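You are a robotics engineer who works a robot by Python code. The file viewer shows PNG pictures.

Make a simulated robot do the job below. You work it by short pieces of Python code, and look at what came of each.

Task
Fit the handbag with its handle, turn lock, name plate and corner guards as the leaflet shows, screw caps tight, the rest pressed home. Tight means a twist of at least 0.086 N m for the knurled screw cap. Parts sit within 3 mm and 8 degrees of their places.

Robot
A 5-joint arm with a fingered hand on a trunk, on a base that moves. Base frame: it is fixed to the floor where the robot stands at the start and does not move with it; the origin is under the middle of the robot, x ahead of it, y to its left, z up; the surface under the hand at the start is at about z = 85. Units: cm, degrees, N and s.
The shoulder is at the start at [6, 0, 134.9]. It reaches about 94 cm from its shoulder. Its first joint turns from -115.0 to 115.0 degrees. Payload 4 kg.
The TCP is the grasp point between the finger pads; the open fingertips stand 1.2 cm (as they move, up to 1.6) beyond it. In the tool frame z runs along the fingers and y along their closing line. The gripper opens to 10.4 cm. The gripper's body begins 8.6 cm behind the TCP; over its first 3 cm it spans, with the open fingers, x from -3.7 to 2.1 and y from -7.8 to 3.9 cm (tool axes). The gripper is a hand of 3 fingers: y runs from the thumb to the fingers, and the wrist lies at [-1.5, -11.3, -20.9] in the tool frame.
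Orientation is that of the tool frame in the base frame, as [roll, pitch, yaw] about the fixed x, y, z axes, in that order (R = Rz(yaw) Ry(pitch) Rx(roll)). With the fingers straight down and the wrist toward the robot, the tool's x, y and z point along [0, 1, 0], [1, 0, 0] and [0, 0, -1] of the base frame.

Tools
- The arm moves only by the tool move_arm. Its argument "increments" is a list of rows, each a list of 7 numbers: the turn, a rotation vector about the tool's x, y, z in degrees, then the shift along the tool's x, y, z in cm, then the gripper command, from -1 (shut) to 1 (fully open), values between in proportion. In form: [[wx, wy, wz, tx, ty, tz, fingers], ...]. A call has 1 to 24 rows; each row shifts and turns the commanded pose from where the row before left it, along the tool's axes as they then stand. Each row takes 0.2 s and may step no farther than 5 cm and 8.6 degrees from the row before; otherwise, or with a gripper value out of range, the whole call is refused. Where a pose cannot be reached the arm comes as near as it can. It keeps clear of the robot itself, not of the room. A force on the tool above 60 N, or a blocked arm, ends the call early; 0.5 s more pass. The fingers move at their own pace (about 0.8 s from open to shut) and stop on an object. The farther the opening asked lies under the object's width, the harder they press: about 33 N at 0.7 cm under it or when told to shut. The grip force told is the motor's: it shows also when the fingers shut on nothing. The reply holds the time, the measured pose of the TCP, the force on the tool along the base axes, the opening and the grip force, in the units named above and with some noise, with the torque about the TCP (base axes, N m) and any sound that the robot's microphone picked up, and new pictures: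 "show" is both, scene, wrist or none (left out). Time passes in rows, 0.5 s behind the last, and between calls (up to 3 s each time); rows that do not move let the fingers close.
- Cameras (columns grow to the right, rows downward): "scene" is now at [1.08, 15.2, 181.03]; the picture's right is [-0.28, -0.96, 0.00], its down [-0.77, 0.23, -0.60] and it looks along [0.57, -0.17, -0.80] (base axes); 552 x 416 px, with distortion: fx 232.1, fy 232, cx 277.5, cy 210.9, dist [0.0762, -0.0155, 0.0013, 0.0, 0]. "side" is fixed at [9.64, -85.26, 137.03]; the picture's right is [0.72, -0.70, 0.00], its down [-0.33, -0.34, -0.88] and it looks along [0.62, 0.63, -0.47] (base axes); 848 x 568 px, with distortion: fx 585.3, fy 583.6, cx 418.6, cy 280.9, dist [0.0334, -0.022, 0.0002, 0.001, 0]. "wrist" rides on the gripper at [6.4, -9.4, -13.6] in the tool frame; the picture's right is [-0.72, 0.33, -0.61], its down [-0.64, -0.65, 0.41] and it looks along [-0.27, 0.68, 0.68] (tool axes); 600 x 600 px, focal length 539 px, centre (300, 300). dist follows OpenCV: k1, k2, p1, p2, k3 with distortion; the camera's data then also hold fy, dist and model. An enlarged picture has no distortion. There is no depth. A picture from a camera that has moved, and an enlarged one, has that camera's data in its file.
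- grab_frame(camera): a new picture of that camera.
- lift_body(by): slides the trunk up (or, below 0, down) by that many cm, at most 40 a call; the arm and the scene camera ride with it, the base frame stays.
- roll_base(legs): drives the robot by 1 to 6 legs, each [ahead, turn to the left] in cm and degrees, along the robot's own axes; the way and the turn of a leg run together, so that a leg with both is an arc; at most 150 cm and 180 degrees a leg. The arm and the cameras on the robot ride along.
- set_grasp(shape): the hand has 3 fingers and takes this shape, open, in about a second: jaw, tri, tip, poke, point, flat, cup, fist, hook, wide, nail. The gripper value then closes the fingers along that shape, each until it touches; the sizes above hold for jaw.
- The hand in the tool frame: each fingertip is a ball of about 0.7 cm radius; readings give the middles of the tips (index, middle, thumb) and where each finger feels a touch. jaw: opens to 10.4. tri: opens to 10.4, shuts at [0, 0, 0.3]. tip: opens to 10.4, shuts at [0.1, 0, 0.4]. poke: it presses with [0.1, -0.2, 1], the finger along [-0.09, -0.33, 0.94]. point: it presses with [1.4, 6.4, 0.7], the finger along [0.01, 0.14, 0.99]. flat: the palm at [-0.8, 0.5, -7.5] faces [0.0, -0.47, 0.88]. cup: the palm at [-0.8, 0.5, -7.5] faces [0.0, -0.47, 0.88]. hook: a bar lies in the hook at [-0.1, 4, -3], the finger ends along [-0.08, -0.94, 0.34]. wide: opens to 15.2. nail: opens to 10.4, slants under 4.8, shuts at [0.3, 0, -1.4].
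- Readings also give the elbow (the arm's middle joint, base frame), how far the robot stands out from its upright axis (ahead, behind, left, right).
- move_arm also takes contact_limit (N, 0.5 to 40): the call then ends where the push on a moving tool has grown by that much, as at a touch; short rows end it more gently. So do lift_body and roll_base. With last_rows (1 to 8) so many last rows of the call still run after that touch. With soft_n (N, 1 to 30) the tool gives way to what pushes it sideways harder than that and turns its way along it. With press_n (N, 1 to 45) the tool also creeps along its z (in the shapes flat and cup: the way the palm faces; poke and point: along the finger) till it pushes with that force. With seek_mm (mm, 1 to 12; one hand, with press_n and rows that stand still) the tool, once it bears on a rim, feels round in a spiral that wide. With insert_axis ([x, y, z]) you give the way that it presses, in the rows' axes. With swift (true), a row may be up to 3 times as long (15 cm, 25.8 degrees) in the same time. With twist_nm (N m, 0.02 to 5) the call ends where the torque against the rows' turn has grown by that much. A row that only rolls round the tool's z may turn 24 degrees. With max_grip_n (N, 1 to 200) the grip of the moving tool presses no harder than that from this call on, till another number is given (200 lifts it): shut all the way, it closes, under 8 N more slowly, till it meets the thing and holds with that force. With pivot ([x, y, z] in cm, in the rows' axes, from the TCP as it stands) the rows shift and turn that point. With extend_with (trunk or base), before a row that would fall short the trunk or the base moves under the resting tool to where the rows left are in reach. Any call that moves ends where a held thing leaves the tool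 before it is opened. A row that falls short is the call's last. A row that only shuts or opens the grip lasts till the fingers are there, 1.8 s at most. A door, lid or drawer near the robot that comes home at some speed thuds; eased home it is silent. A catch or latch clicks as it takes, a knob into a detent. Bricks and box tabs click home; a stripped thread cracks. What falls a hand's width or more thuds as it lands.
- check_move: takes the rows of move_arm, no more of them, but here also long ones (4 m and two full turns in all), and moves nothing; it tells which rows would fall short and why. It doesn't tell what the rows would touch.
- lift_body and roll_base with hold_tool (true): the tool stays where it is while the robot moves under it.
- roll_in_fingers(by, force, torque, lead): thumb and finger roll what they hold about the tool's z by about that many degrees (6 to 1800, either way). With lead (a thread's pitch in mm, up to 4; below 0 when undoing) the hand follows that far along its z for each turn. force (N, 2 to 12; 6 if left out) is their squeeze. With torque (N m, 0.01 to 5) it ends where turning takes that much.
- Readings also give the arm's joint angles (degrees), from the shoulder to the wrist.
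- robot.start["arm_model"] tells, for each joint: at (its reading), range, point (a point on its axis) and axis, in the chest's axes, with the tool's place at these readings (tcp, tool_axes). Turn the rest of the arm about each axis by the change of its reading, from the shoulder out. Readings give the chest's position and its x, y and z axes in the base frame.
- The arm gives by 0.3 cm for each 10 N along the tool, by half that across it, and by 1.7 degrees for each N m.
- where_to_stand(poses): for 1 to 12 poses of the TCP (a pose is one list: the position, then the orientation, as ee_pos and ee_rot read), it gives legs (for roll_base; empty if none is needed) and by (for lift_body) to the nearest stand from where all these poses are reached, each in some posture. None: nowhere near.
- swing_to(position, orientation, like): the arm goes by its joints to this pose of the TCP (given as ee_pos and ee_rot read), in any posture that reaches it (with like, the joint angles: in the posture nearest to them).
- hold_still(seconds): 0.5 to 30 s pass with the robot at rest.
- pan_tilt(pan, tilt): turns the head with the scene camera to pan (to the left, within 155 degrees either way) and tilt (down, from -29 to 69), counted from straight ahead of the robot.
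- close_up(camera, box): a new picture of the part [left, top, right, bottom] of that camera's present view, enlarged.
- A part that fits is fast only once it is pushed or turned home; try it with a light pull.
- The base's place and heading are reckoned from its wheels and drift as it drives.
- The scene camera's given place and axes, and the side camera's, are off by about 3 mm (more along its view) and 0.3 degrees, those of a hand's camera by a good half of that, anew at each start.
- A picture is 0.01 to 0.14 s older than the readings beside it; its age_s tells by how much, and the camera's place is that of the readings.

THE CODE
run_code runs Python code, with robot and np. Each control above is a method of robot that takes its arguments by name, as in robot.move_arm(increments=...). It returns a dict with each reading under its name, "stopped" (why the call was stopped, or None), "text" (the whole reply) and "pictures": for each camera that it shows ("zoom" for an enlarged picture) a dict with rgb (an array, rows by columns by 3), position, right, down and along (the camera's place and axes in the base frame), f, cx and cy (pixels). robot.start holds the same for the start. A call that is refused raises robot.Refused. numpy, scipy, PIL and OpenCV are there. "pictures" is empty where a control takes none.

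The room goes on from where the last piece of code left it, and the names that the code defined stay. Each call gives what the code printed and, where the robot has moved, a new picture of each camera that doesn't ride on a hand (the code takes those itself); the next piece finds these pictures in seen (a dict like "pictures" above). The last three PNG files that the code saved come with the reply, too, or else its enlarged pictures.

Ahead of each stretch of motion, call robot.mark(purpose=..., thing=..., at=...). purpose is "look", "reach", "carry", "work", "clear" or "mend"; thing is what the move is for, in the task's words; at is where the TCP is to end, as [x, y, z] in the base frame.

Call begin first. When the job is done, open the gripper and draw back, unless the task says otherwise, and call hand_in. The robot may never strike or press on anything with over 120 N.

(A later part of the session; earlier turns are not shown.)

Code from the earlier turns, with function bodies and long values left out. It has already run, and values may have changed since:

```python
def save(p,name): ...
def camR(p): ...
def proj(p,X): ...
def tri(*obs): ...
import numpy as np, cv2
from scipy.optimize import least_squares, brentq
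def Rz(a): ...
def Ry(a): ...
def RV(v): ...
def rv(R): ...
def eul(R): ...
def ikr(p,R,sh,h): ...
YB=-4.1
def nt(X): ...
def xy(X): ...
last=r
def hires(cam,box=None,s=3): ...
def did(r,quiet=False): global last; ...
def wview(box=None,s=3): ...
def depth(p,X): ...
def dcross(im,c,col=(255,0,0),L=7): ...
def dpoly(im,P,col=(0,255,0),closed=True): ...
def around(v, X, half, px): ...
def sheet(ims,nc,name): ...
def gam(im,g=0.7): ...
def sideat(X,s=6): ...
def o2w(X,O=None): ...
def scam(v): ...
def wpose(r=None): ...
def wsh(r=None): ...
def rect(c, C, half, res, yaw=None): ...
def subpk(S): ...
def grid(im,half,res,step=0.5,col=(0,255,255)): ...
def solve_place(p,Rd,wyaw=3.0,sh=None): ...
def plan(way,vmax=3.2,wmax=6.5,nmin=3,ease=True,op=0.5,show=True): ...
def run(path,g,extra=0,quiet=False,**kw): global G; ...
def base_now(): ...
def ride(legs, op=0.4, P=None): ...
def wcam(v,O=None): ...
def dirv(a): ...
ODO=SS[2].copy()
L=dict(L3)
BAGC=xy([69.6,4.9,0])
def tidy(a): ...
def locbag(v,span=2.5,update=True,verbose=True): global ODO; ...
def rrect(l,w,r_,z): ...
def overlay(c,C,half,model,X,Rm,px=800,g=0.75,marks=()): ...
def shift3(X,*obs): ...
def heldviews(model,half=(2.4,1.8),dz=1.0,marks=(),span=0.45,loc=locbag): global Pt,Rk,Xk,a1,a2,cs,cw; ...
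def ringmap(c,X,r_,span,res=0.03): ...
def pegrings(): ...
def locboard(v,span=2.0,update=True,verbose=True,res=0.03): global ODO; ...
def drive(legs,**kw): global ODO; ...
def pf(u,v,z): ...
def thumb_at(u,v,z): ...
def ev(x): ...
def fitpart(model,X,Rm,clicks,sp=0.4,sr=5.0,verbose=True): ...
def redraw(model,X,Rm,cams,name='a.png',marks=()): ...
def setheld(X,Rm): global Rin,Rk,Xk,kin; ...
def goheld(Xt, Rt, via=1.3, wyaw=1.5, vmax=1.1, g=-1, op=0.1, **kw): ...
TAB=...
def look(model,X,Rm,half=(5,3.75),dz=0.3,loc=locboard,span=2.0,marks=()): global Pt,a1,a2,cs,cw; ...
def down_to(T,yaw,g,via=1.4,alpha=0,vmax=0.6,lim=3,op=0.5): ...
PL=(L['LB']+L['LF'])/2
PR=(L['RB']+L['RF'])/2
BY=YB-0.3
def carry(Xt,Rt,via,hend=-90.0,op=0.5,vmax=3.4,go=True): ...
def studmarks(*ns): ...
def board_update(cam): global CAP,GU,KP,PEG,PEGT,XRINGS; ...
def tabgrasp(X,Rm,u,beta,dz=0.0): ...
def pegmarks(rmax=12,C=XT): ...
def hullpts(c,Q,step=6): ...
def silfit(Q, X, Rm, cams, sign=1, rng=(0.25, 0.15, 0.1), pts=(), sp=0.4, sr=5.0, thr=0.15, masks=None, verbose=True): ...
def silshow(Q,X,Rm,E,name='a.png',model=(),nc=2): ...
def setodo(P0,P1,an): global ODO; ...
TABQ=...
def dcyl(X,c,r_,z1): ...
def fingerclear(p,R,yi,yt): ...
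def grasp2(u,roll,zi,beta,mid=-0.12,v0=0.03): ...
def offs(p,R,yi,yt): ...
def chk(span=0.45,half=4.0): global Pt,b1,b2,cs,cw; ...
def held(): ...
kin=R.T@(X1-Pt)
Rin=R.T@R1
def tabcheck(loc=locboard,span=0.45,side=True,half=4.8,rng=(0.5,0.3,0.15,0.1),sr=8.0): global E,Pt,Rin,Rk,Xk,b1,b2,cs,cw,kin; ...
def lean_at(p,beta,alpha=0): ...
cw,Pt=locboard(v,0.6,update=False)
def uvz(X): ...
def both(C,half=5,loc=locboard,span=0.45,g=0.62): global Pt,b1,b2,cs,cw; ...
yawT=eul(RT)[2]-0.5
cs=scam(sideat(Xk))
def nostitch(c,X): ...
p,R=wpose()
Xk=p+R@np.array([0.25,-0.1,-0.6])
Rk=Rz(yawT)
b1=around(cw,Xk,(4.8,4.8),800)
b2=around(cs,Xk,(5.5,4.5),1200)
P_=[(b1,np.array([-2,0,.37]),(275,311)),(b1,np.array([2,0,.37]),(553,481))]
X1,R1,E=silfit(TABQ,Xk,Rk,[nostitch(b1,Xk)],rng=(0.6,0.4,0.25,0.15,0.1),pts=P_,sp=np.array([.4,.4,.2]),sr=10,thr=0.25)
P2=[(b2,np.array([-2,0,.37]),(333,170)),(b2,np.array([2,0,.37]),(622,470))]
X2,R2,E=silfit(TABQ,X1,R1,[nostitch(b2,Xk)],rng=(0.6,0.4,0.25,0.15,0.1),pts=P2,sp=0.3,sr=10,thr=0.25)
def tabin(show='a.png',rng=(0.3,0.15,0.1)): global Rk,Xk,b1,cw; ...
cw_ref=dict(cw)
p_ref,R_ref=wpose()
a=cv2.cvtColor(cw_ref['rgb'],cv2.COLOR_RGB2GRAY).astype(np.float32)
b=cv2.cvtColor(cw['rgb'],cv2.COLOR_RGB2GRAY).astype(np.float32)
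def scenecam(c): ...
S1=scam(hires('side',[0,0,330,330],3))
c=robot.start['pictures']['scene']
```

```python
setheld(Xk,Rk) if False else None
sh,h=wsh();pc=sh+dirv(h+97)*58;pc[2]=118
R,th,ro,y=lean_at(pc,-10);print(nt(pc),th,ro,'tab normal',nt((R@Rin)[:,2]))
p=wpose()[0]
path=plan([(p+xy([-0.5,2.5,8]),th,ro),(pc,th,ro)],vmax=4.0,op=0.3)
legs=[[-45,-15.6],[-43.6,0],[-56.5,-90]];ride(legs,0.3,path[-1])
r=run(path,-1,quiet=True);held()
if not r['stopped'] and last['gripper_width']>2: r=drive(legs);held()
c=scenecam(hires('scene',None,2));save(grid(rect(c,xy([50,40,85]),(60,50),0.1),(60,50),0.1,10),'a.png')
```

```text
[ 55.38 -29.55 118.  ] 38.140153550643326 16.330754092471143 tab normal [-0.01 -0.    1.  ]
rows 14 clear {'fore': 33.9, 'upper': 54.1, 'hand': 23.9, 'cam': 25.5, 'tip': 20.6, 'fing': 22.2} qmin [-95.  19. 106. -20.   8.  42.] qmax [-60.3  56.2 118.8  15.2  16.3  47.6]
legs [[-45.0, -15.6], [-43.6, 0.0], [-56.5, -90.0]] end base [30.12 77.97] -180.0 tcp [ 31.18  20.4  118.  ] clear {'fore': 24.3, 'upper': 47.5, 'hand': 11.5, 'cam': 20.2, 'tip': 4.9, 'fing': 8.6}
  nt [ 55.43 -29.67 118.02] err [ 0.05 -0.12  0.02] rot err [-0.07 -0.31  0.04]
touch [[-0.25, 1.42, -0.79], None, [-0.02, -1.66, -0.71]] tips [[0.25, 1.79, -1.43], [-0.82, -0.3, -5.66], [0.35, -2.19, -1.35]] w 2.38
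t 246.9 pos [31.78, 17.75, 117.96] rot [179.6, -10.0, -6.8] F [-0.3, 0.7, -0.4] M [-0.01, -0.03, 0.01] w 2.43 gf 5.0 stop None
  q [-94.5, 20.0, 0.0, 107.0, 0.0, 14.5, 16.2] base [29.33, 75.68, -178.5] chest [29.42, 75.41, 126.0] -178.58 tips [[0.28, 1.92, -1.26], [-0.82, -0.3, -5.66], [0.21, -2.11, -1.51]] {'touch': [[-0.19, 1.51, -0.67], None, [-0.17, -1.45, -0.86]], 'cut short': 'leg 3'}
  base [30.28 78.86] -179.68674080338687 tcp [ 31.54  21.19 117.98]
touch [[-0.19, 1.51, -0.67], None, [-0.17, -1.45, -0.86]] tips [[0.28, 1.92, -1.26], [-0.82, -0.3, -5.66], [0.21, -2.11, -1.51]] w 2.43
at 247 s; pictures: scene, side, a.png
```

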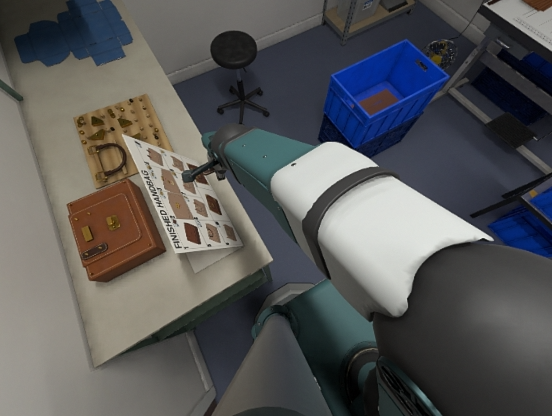

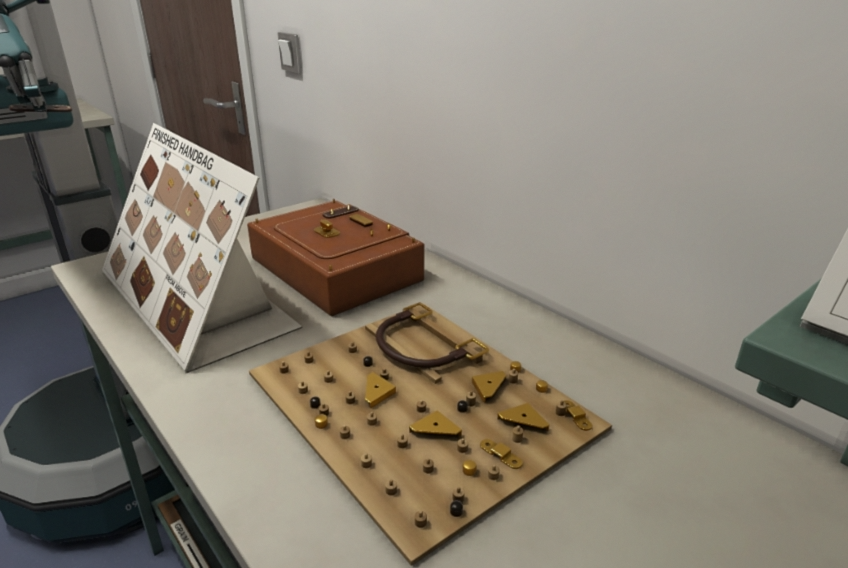

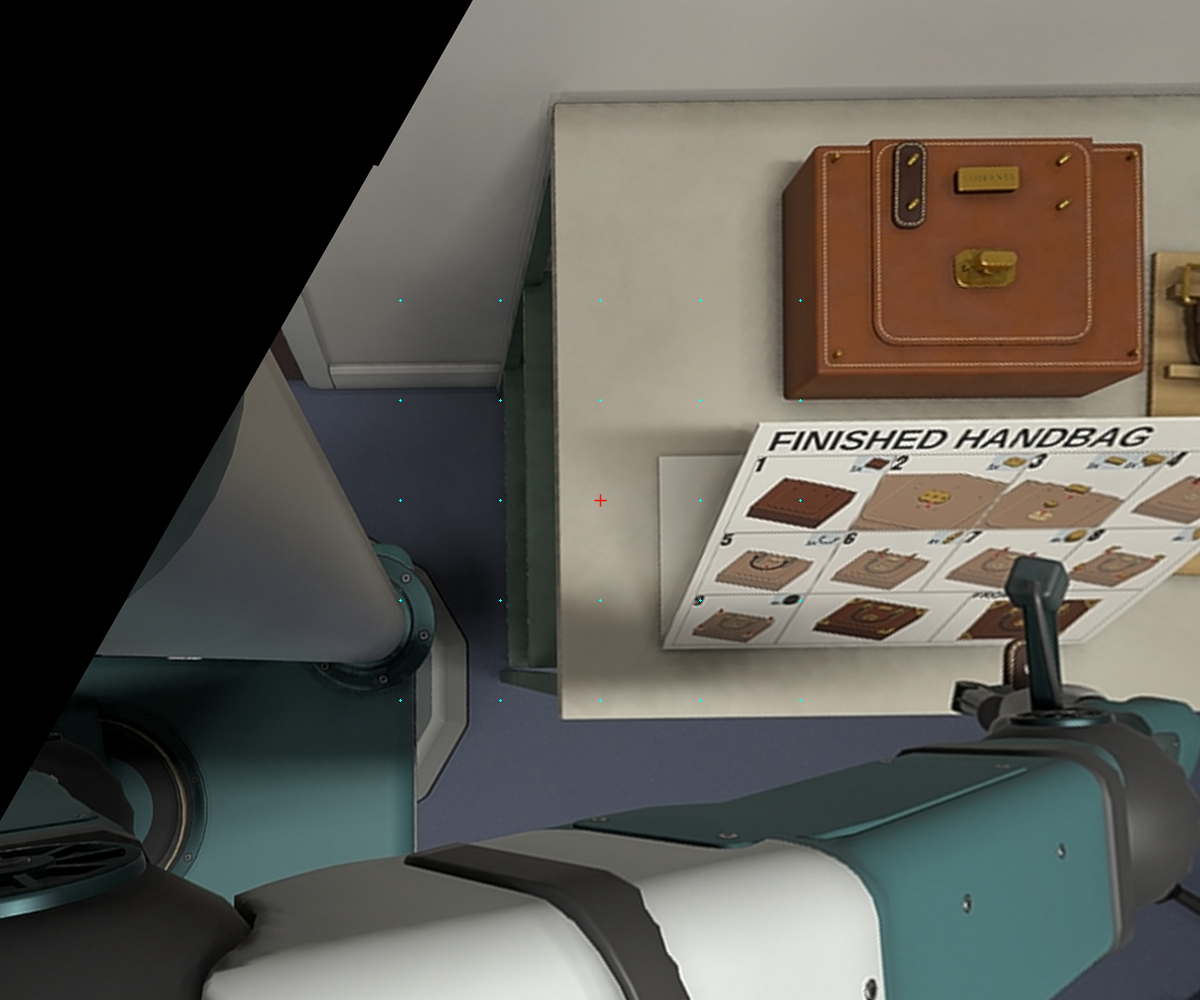

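```python
print(last['text'][-700:])
src='''
def scenecam(c):
    o=dict(c);o['position']=o2w(c['position']);o['right'],o['down'],o['along']=camR(c)@Rz(ODO[2]).T;return o
def sceneat(X,s=6):
    g=scenecam(robot.grab_frame(camera='scene')['pictures']['scene']);u=proj(g,X);return scenecam(hires('scene',[u[0]-40,u[1]-40,u[0]+40,u[1]+40],s))
'''
exec(src)
c=sceneat(BAGC+[0,0,93.3]);C=BAGC+[0,0,93.33];im=gam(rect(c,C,(19,14),0.03),0.75)
f=lambda X:np.array([19/0.03-nt(X-C)[1]/0.03,14/0.03-nt(X-C)[0]/0.03])
for k in ('LB','LF','RB','RF','post','cBL','cBR','cFR'): dcross(im,f(L[k]),(0,255,255),8);print(k,f(L[k]).round(0))
save(im,'a.png');cref=c
```

```text
ime_s: 246.9
ee_pos: [31.78, 17.75, 117.96]
ee_rot: [179.6, -10.0, -6.8]
force: [-0.3, 0.7, -0.4]
moment: [-0.01, -0.03, 0.01]
gripper_width: 2.43
grasp_force: 5.0
shape: nail
fingertips: [[0.28, 1.92, -1.26], [-0.82, -0.3, -5.66], [0.21, -2.11, -1.51]]
touch: [[-0.19, 1.51, -0.67], -, [-0.17, -1.45, -0.86]]
joint angles: [-94.5, 20.0, 0.0, 107.0, 0.0, 14.5, 16.2]
elbow: [25.19, 60.29, 156.84]
trunk travel left (down, up): [-77.3, 21.7]
robot x, y, heading: [29.33, 75.68, -178.5]
stands out: [28.6, 28.6, 63.8, 32.6]
chest position: [29.42, 75.41, 126.0]
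chest axes: [[-0.9997, -0.0247, -0.0001], [0.0247, -0.9997, -0.0002], [-0.0001, -0.0002, 1.0]]
head pan, tilt: [60.0, 68.8]
cut short: leg 3
LB [407. 187.]
LF [407. 319.]
RB [864. 189.]
RF [862. 321.]
post [633. 504.]
cBL [186. 165.]
cBR [1081.  168.]
cFR [1076.  760.]
at 247 s; pictures: a.png
```

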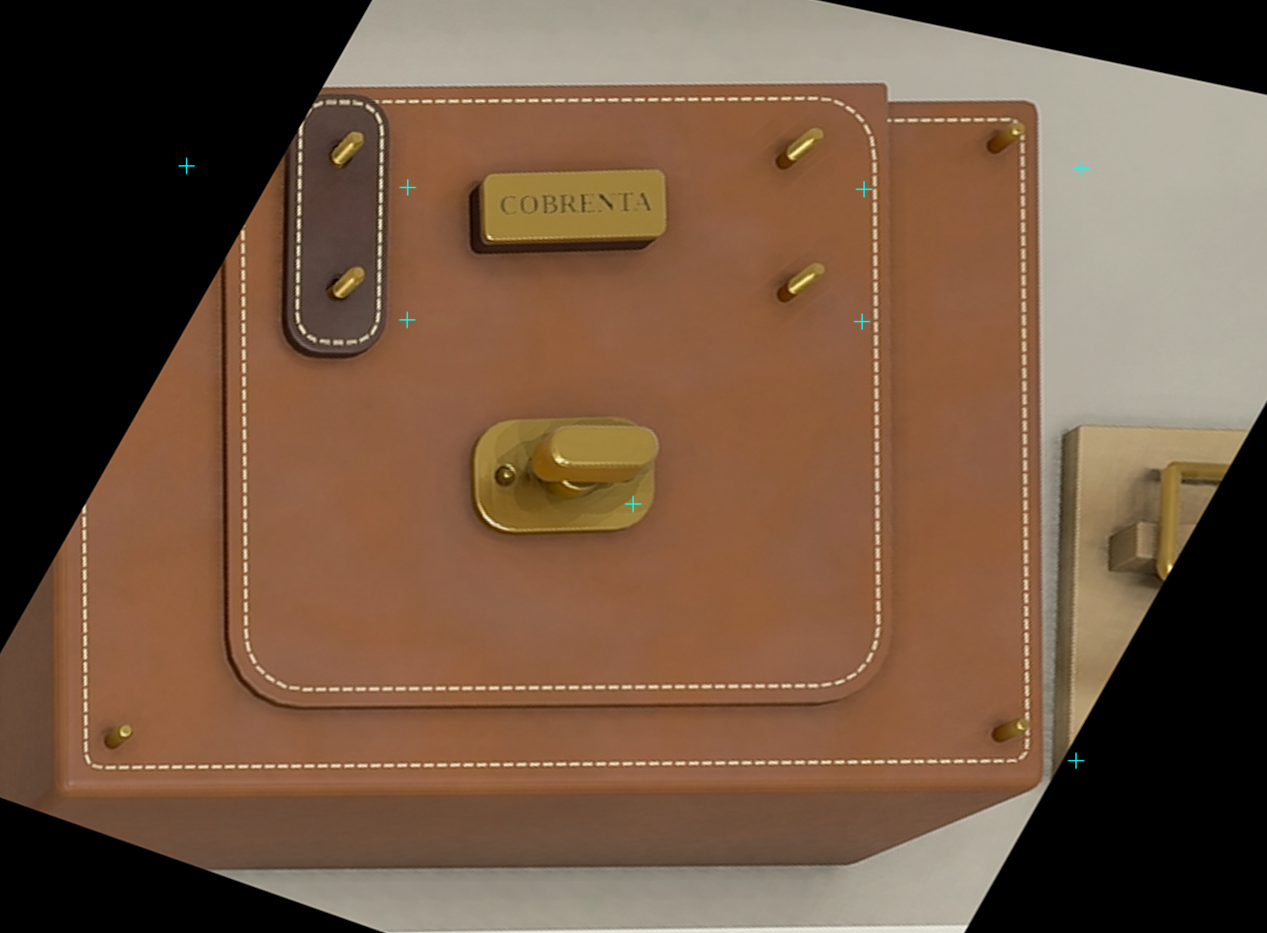

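```python
Pb=C+xy([ (14/0.03-229)*0.03,(19/0.03-559.5)*0.03,0]);Pt_=np.r_[(PL+PR)[:2]/2,93.33]
setodo(Pb,Pt_,-0.6);print(base_now())
legs=[[-26.7,-15.5],[0,35.5]];ride(legs,0.3)
r=drive(legs);held()
sh,h=wsh();Rt=Rz(BY)
Rc=[Rt,Rz(BY+180)];Rt=min(Rc,key=lambda M:np.linalg.norm(rv(M@(wpose()[1]@Rin).T)))
Xt=PR+[0,0,3.0];R2,th2,ro2,e=solve_place(Xt-Rt@Rin.T@kin,Rt@Rin.T,4);tgt=Xt-R2@kin;print('left over',nt(e),ikr(tgt,R2,sh,h))
path=plan([(tgt+xy([0.5,4,5]),th2,ro2),(tgt,th2,ro2)],vmax=3.6,op=0.3)
```

```text
(array([30.28, 77.08]), np.float64(-180.28674080338686))
legs [[-26.7, -15.5], [0.0, 35.5]] end base [56.64 73.36] -160.3 tcp [ 76.99  19.39 117.98] clear {'fore': 22.6, 'upper': 35.4, 'hand': 11.5, 'cam': 18.9, 'tip': 4.9, 'fing': 8.6}
t 250.8 pos [77.76, 19.08, 117.94] rot [179.6, -9.9, 13.3] F [-0.4, 0.0, -0.1] M [0.0, -0.01, -0.01] w 2.34 gf 5.0 stop None
  q [-94.5, 20.0, 0.0, 107.0, 0.0, 14.5, 16.1] base [55.59, 72.74, -158.3] chest [55.6, 72.2, 125.88] -158.31 tips [[0.17, 1.78, -1.37], [-0.82, -0.3, -5.66], [0.26, -2.08, -1.41]] {'touch': [[-0.27, 1.45, -0.78], None, [-0.15, -1.58, -0.7]]}
  base [57. 73.] -159.73286709735524 tcp [ 77.86  19.3  117.91]
touch [[-0.27, 1.45, -0.78], None, [-0.15, -1.58, -0.7]] tips [[0.17, 1.78, -1.37], [-0.82, -0.3, -5.66], [0.26, -2.08, -1.41]] w 2.34
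left over [ 1.25 -3.86  0.19] {'q': array([-86.33,  68.82,  54.73,  18.98,  22.81]), 'off': np.float64(-0.004209756021329093), 'D': np.float64(65.06527906592987), 'elbow': array([ 63.46,  34.81, 134.52]), 'wrist': array([ 70.29,   4.02, 117.88]), 'az': np.float64(-77.4981305998097), 'th': np.float64(37.50746671809836)}
rows 10 clear {'fore': 15.4, 'upper': 20.2, 'hand': 17.3, 'cam': 25.0, 'tip': 26.1, 'fing': 23.2} qmin [-94.  22.  55.  14.  17.  48.] qmax [-86.3  68.8 105.3  19.   22.8  65.1]
at 251 s; pictures: scene, side
```

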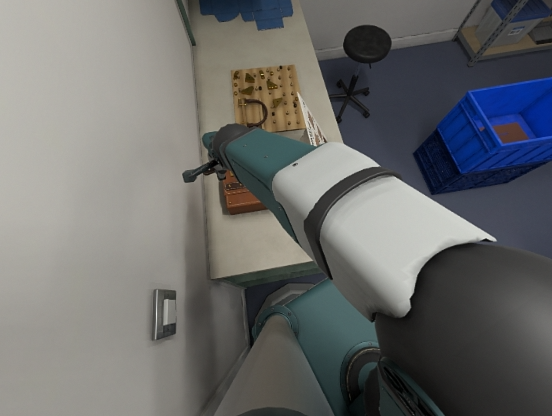

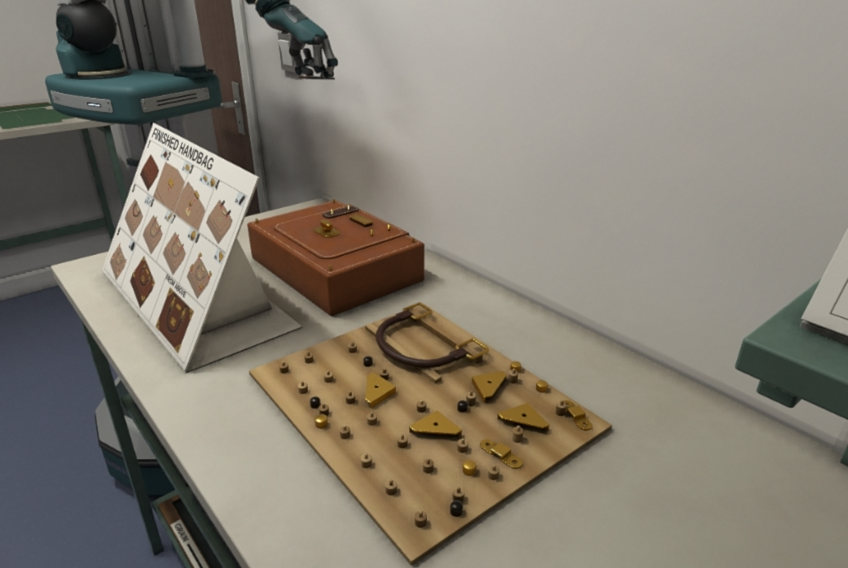

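```python
r=run(path,-1,extra=1);held()
v=wview();cw,Pt=locbag(v,2.5);p,R=wpose();print(nt(Pt),nt(p));Xk=Pt+R@kin;Rk=R@Rin;cs=scam(sideat(Xk))
b1=around(cw,Xk+[0,0,-0.8],(5,5),800);b2=around(cs,Xk+[0,0,-0.8],(5,5),800)
Xk,Rk,E=silfit(TABQ,Xk,Rk,[nostitch(b1,Xk),nostitch(b2,Xk)],rng=(0.25,0.15,0.1),sp=0.3,sr=5,thr=0.12)
def showheld(model,marks,name='a.png',cams=None):
    ims=[]
    for c in cams or (b1,b2):
        im=gam(c['rgb'],0.62)
        for m in model: dpoly(im,proj(c,m@Rk.T+Xk))
        for m in marks: dpoly(im,proj(c,m),(0,255,255))
        ims.append(im)
    sheet(ims,2,name)
showheld(TAB[:4],studmarks('RB','RF'));print('in hand',R.T@(Xk-Pt),rv(R.T@Rk@Rin.T))
```

```text
t 253.5 pos [76.28, -1.93, 97.65] rot [-178.3, -13.5, -0.6] F [-0.4, 0.2, -0.4] M [-0.03, 0.03, 0.0] w 2.31 gf 5.0 stop None
  q [-86.2, 68.8, 0.0, 55.3, 0.0, 18.5, 22.7] base [55.59, 72.74, -158.3] chest [55.63, 72.19, 125.88] -158.33 tips [[0.17, 1.78, -1.37], [-0.82, -0.3, -5.66], [0.26, -2.08, -1.41]] {'touch': [[-0.13, 1.38, -0.87], None, [-0.15, -1.63, -0.73]], "joints allow a turn about the tool's z of": [0.0, 0.0]}
  nt [75.79 -1.71 97.61] err [-0.16  0.16  0.03] rot err [ 0.05  0.11 -0.11]
touch [[-0.13, 1.38, -0.87], None, [-0.15, -1.63, -0.73]] tips [[0.17, 1.78, -1.37], [-0.82, -0.3, -5.66], [0.26, -2.08, -1.41]] w 2.31
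locbag n 65 of 110 rms 0.016 shift [-0.68 -0.45  0.04] rot [ 0.03  0.   -0.43]
[75.11 -2.17 97.65] [75.11 -2.17 97.61]
silfit n [75, 46] med 0.01 -> at [75.03 -2.3  97.71] euler [ -2.89   1.04 180.88]
in hand [-0.06  0.13 -0.08] [ 1.8  -2.81 -1.16]
at 253 s; pictures: scene, side, a.png
```

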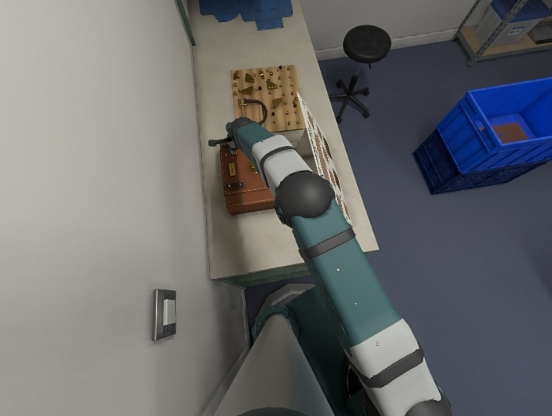

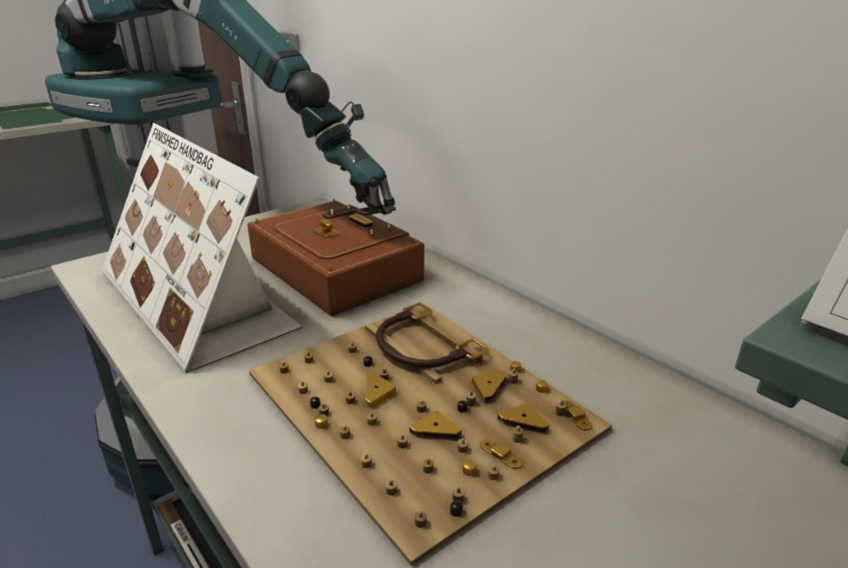

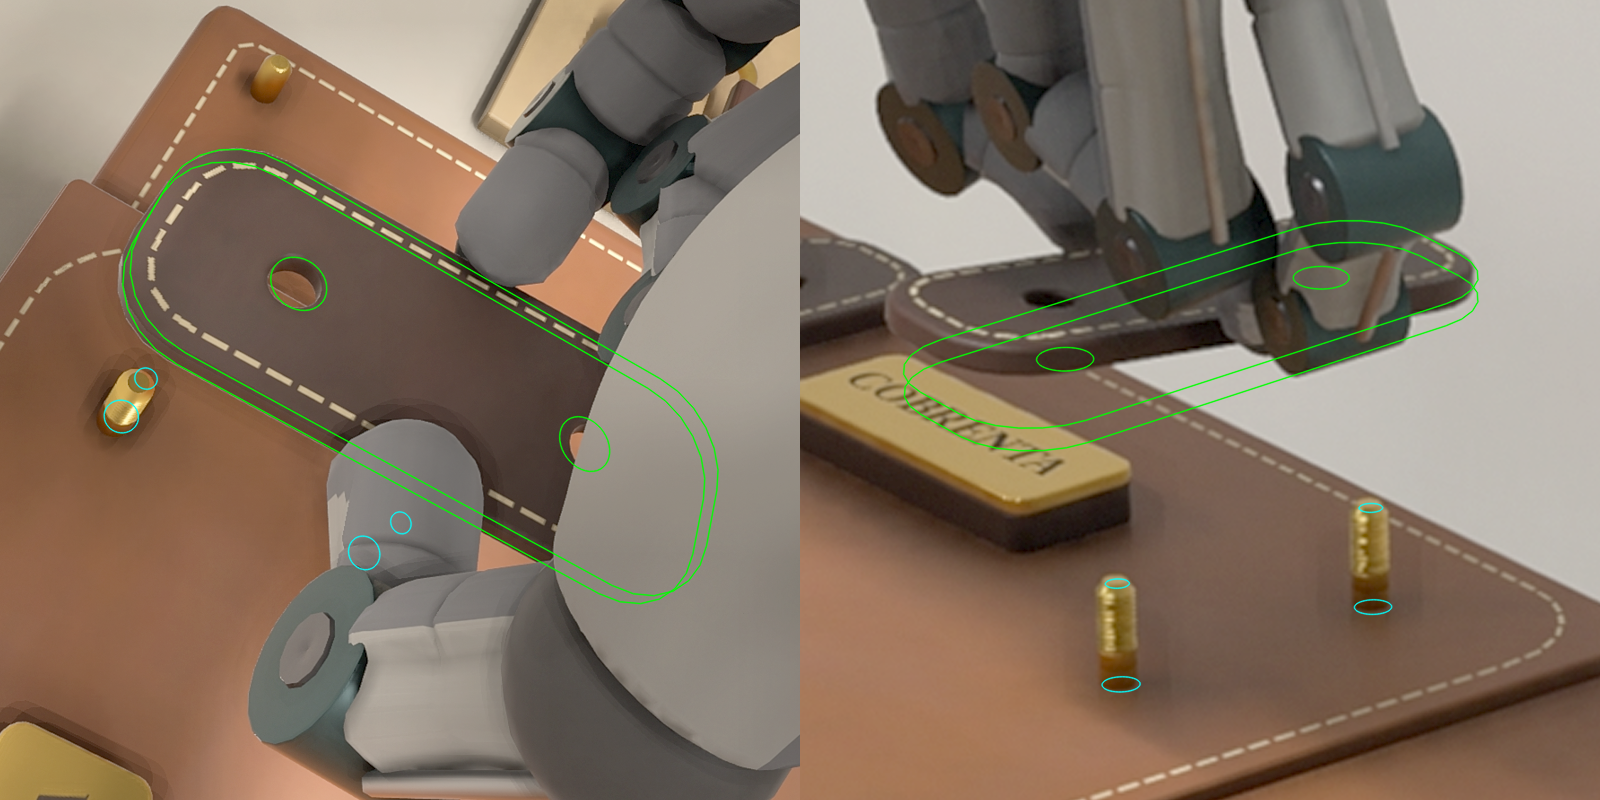

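```python
Xk=Pt+R@kin;Rk=R@Rin
P_=[(b1,np.array([-2,0,.37]),(297,283)),(b2,np.array([2,0,.37]),(249,297))]
Xk,Rk,E=silfit(TABQ,Xk,Rk,[nostitch(b1,Xk),nostitch(b2,Xk)],rng=(0.12,0.1,0.08),pts=P_*3,sp=0.3,sr=5,thr=0.1)
showheld(TAB[:4],studmarks('RB','RF'));print('in hand',R.T@(Xk-Pt),rv(R.T@Rk@Rin.T))
```

```text
silfit n [53, 31] med 0.019 -> at [75.07 -2.19 97.79] euler [ -0.5    2.9  179.37]
in hand [-0.    0.02 -0.14] [-0.8  -0.82 -0.18]
at 253 s; pictures: a.png
```

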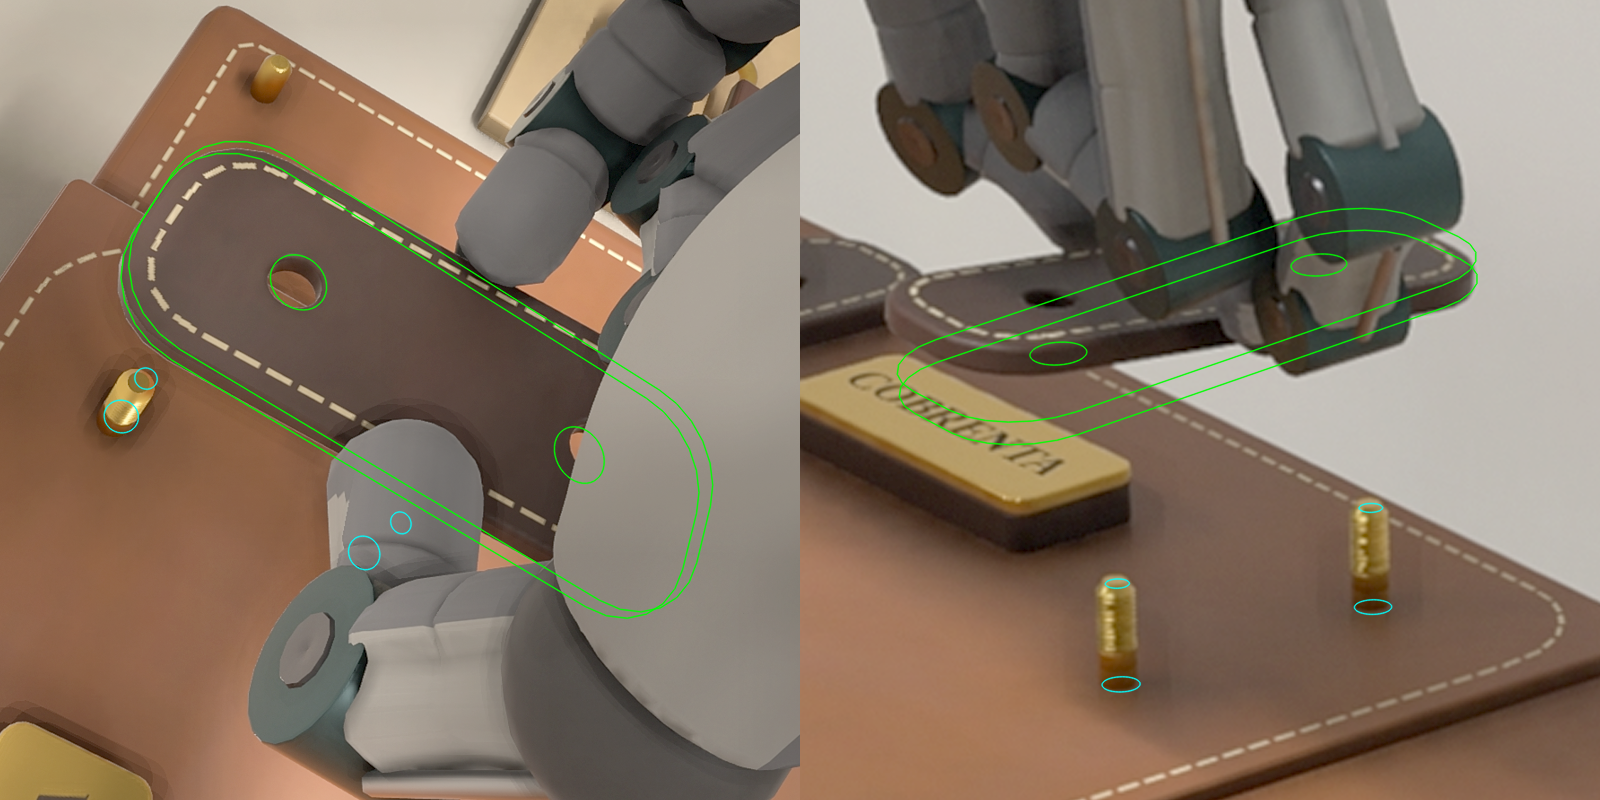

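```python
Xk=Pt+R@kin;Rk=R@Rin@Ry(-12)
Xk,Rk,E=silfit(TABQ,Xk+[0,0,0.1],Rk,[nostitch(b1,Xk),nostitch(b2,Xk)],rng=(0.25,0.15,0.1,0.08),pts=P_*3,sp=0.3,sr=5,thr=0.1)
showheld(TAB[:4],studmarks('RB','RF'));print('in hand',R.T@(Xk-Pt),rv(R.T@Rk@Rin.T))
```

```text
silfit n [52, 23] med 0.017 -> at [74.99 -2.37 97.83] euler [  0.83  -7.94 178.36]
in hand [-0.07  0.2  -0.21] [ -2.53 -11.62   0.64]
at 253 s; pictures: a.png
```

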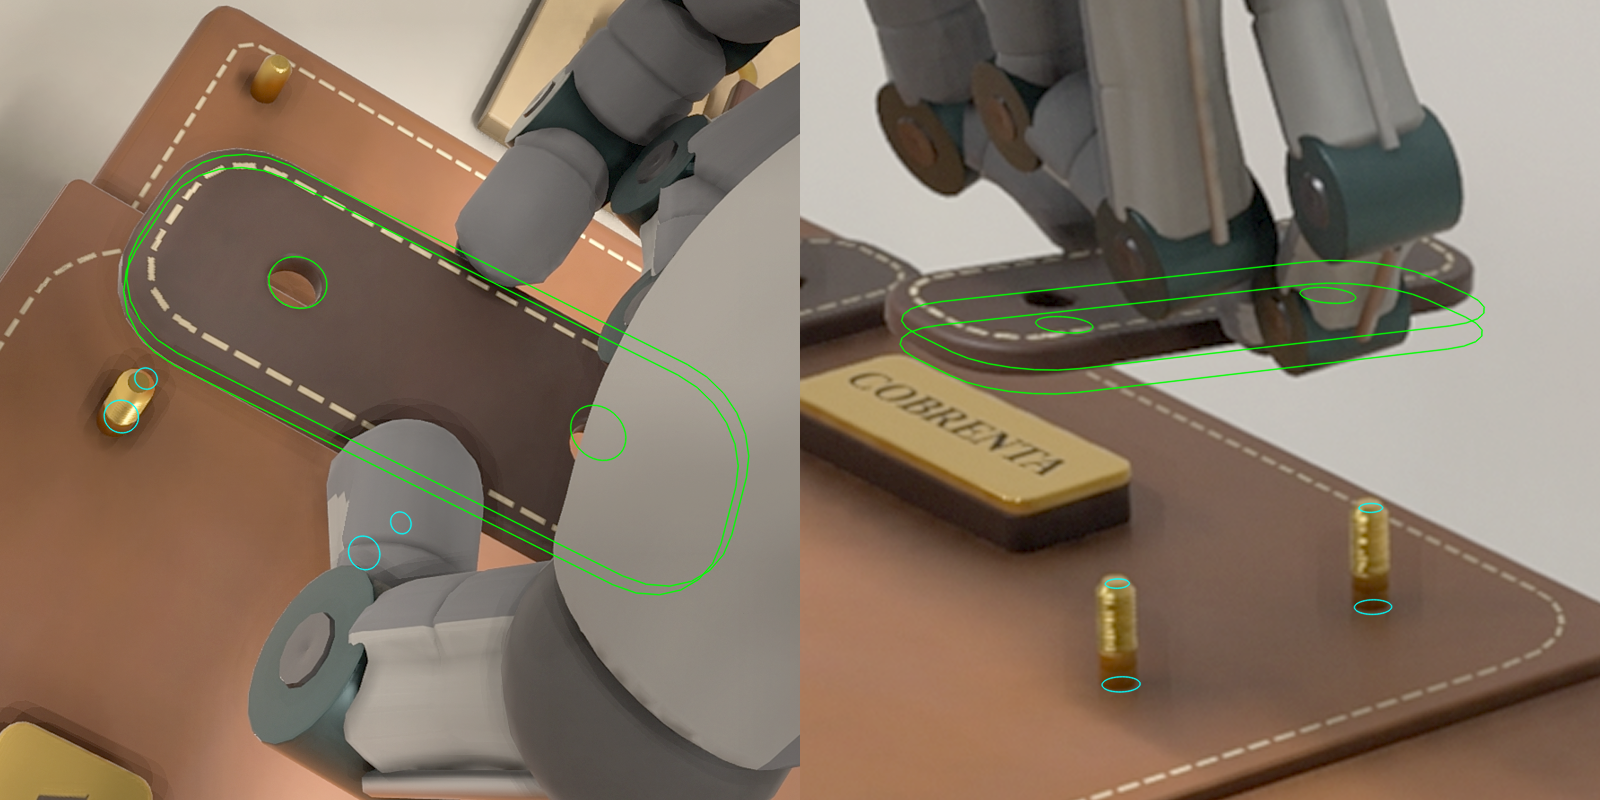

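```python
Xk=Pt+R@kin;Rk=R@Rin
Xa,Ra,E=silfit(TABQ,Xk,Rk,[nostitch(b1,Xk)],rng=(0.25,0.15,0.1,0.08),sp=0.3,sr=8,thr=0.1);print('in hand',R.T@(Xa-Pt),rv(R.T@Ra@Rin.T))
u,v_=proj(cw_ref,p_ref+R_ref@kin).astype(int)
sheet([gam(c['rgb'][v_-450:v_+450,u-500:u+400],0.6) for c in (cw_ref,cw)],2,'a.png')
b3=around(cs,Xk,(5,3),1500);save(gam(b3['rgb'],0.5),'b.png')
for f_ in last['fingertips']: print(proj(b3,Pt+R@np.array(f_)))
```

```text
silfit n [73] med 0.01 -> at [75.03 -2.27 97.76] euler [ -1.18  -2.11 178.42]
in hand [-0.04  0.1  -0.12] [-0.45 -5.82  0.98]
[873.11 360.59]
[ 432.18 -241.89]
[552.7  169.41]
at 253 s; pictures: a.png, b.png
```

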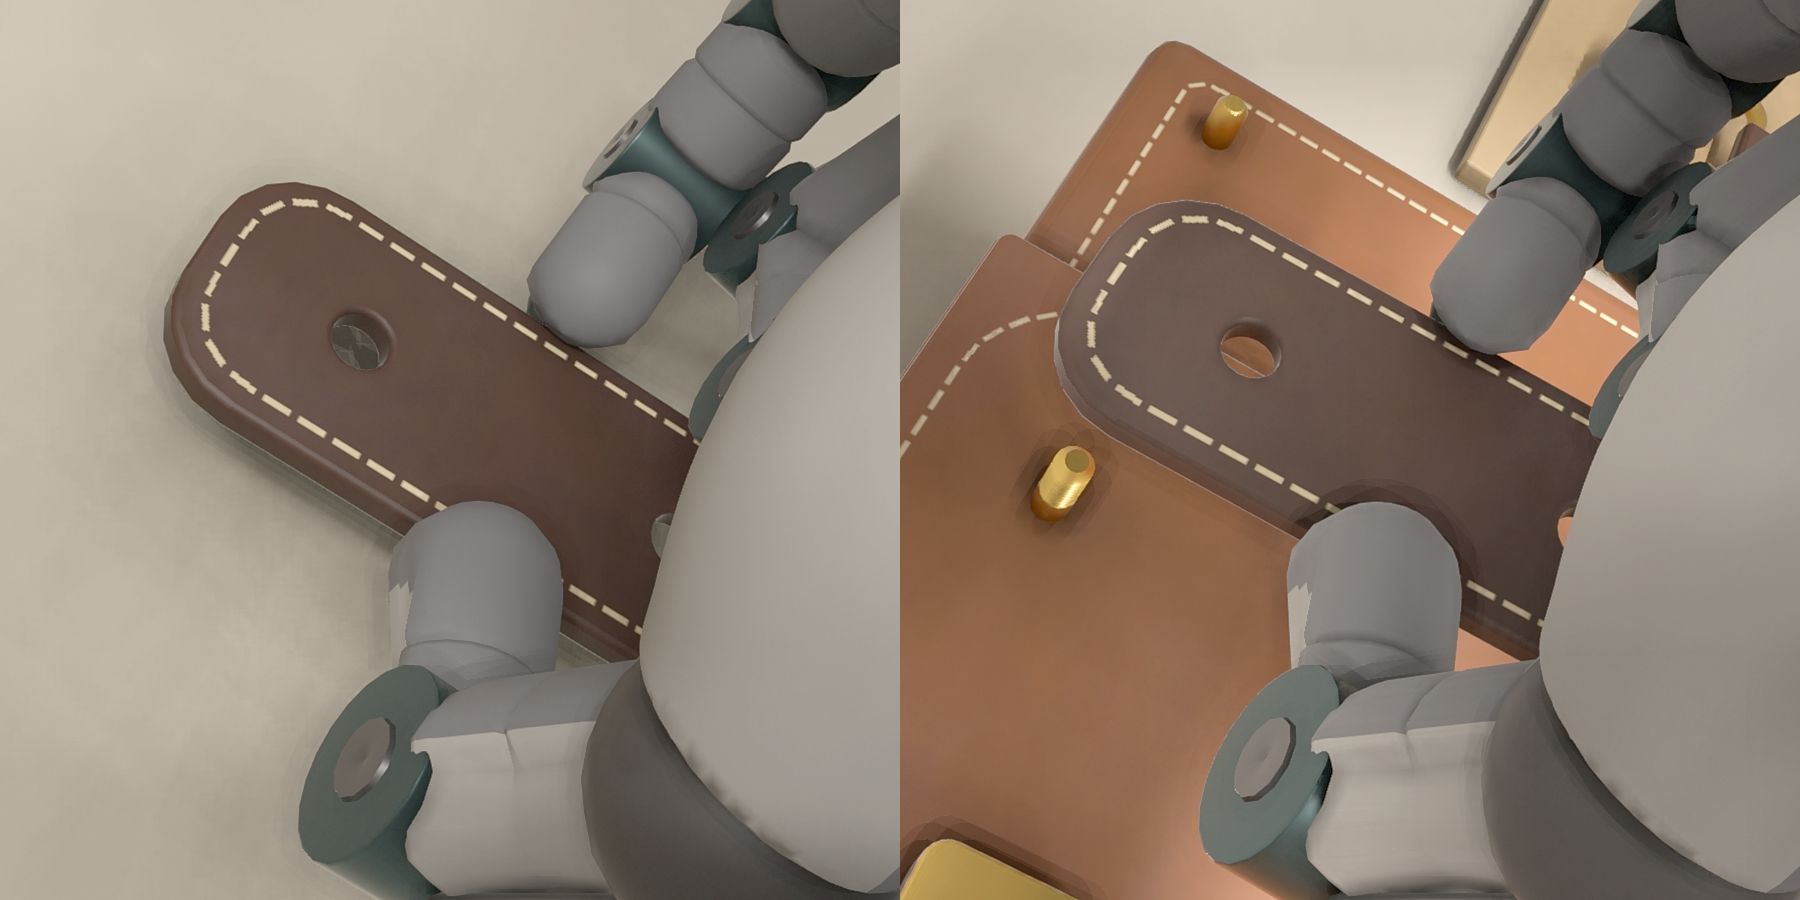

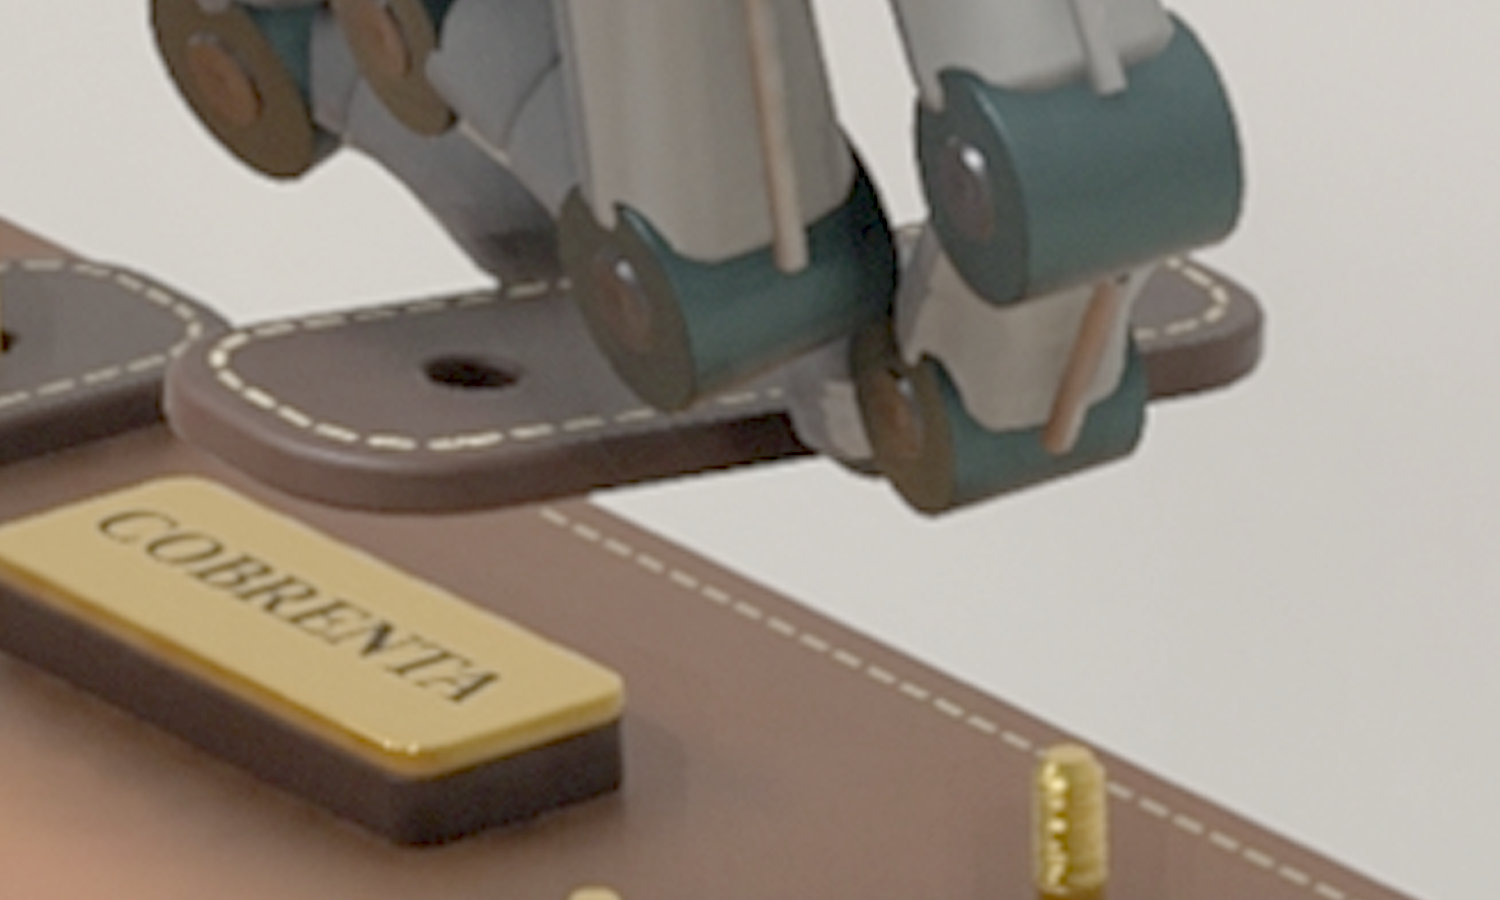

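```python
ry=(Xa-cw['position']);ry/=np.linalg.norm(ry)
for sc in (1.0,0.985,0.975):
    Xk,Rk,E=silfit(TABQ*[sc,sc,1],Xa-0.45*ry,Ra,[nostitch(b1,Xk),nostitch(b2,Xk)],rng=(0.15,0.1,0.08),pts=P_*3,sp=0.3,sr=5,thr=0.1)
showheld([m*[sc,sc,1] for m in TAB[:4]],studmarks('RB','RF'));print('in hand',R.T@(Xk-Pt),rv(R.T@Rk@Rin.T))
hr,e1=tri((b1,(297,283)),(b2,(515,262)));print(nt(hr),e1)
s1,e1=tri((b1,(138,380)),(b2,(1369-800,504)));print('RB by these two views',nt(s1),e1,nt(L['RB']))
```

```text
silfit n [94, 38] med 0.008 -> at [75.04 -2.06 98.14] euler [ -2.43  -3.84 178.02]
silfit n [93, 34] med 0.011 -> at [75.06 -2.02 98.21] euler [ -1.3   -2.13 178.95]
silfit n [88, 30] med 0.01 -> at [75.07 -2.01 98.22] euler [ -0.58  -1.18 179.33]
in hand [ 0.09 -0.18 -0.55] [-0.85 -4.9  -0.06]
[77.05 -2.17 98.32] [0.012404183915496062, 0.012404183915480949]
RB by these two views [78.   -1.92 94.71] [0.013614132395239066, 0.013614132395242758] [77.94 -2.01 94.71]
at 253 s; pictures: a.png
```

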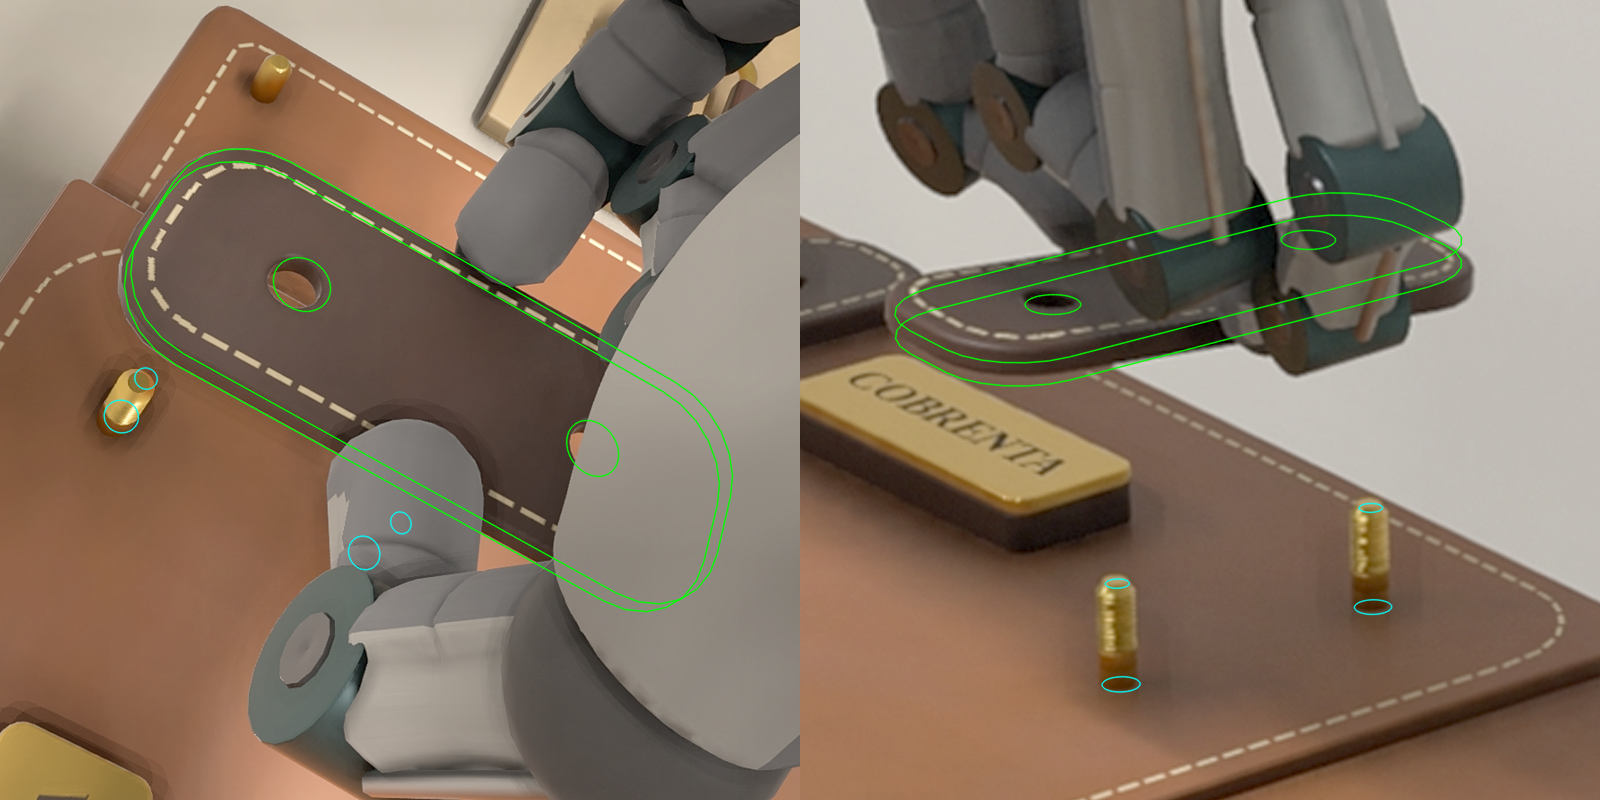

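```python
src='''
def clickfit(Q,X,Rm,clicks,pts=(),sp=0.5,sr=8.0,free_scale=False):
    # clicks: (camera, outline pixels); pts: (camera, model point, pixel)
    sc=1.0
    for it in range(4):
        E=[]
        for c,B in clicks:
            B=np.array(B,float);k=c['f']/depth(c,X);A,N,_=hullpts(c,Q*sc@Rm.T+X,1.0);i=np.argmin(((A[None]-B[:,None])**2).sum(2),1);E.append((c,k,B,N[i]))
        def res(x):
            M=RV(x[3:6])@Rm*(sc+x[6]);W=Q@M.T+X+x[:3];out=[]
            for c,k,B,N in E: out.append(((proj(c,W)@N.T).max(0)-(B*N).sum(1))/k/0.03*min(1,(12/len(B))**.5))
            for c,q,uv in pts: out.append((proj(c,M@np.array(q)+X+x[:3])-uv)*depth(c,X)/c['f']/0.025)
            return np.concatenate(out+[x[:3]/sp,x[3:6]/sr,[x[6]/(0.03 if free_scale else 1e-5)]])
        s=least_squares(res,np.zeros(7),loss='soft_l1',f_scale=1.5,diff_step=1e-4);X=X+s.x[:3];Rm=RV(s.x[3:6])@Rm;sc+=s.x[6]
    print('clickfit rms',(np.sqrt(np.mean(s.fun[:-7]**2))*0.03).round(3),'scale',round(sc,3),'-> at',nt(X),'euler',eul(Rm)-[0,0,YB]);return X,Rm
'''
open('kin14.py','a').write(src);exec(src)
_,_,Ew=silfit(TABQ,Xa,Ra,[nostitch(b1,Xk)],rng=(0.08,),sp=0.3,sr=8,thr=0.1)
SC=[(165,400),(1262,330),(430,515),(600,490),(780,460),(1200,395),(330,312),(480,292),(1220,268),(280,490)]
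for fs in (True,False):
    Xk,Rk=clickfit(TABQ,Xa-0.3*ry,Ra,[(b1,Ew[0][2]),(b3,SC)],[(b1,(-2,0,.37),(297,283)),(b3,(2,0,.37),(472,371))],free_scale=fs)
showheld(TAB[:4],studmarks('RB','RF'));print('in hand',R.T@(Xk-Pt),rv(R.T@Rk@Rin.T))
```

```text
silfit n [82] med 0.009 -> at [75.03 -2.28 97.76] euler [ -1.08  -2.19 178.7 ]
clickfit rms 0.011 scale 0.99 -> at [75.06 -2.04 98.17] euler [ -0.4   -4.65 177.06]
clickfit rms 0.02 scale 1.0 -> at [75.05 -2.03 98.19] euler [ -0.94  -4.06 177.41]
in hand [ 0.06 -0.15 -0.53] [-0.91 -7.74  1.97]
at 253 s; pictures: a.png
```

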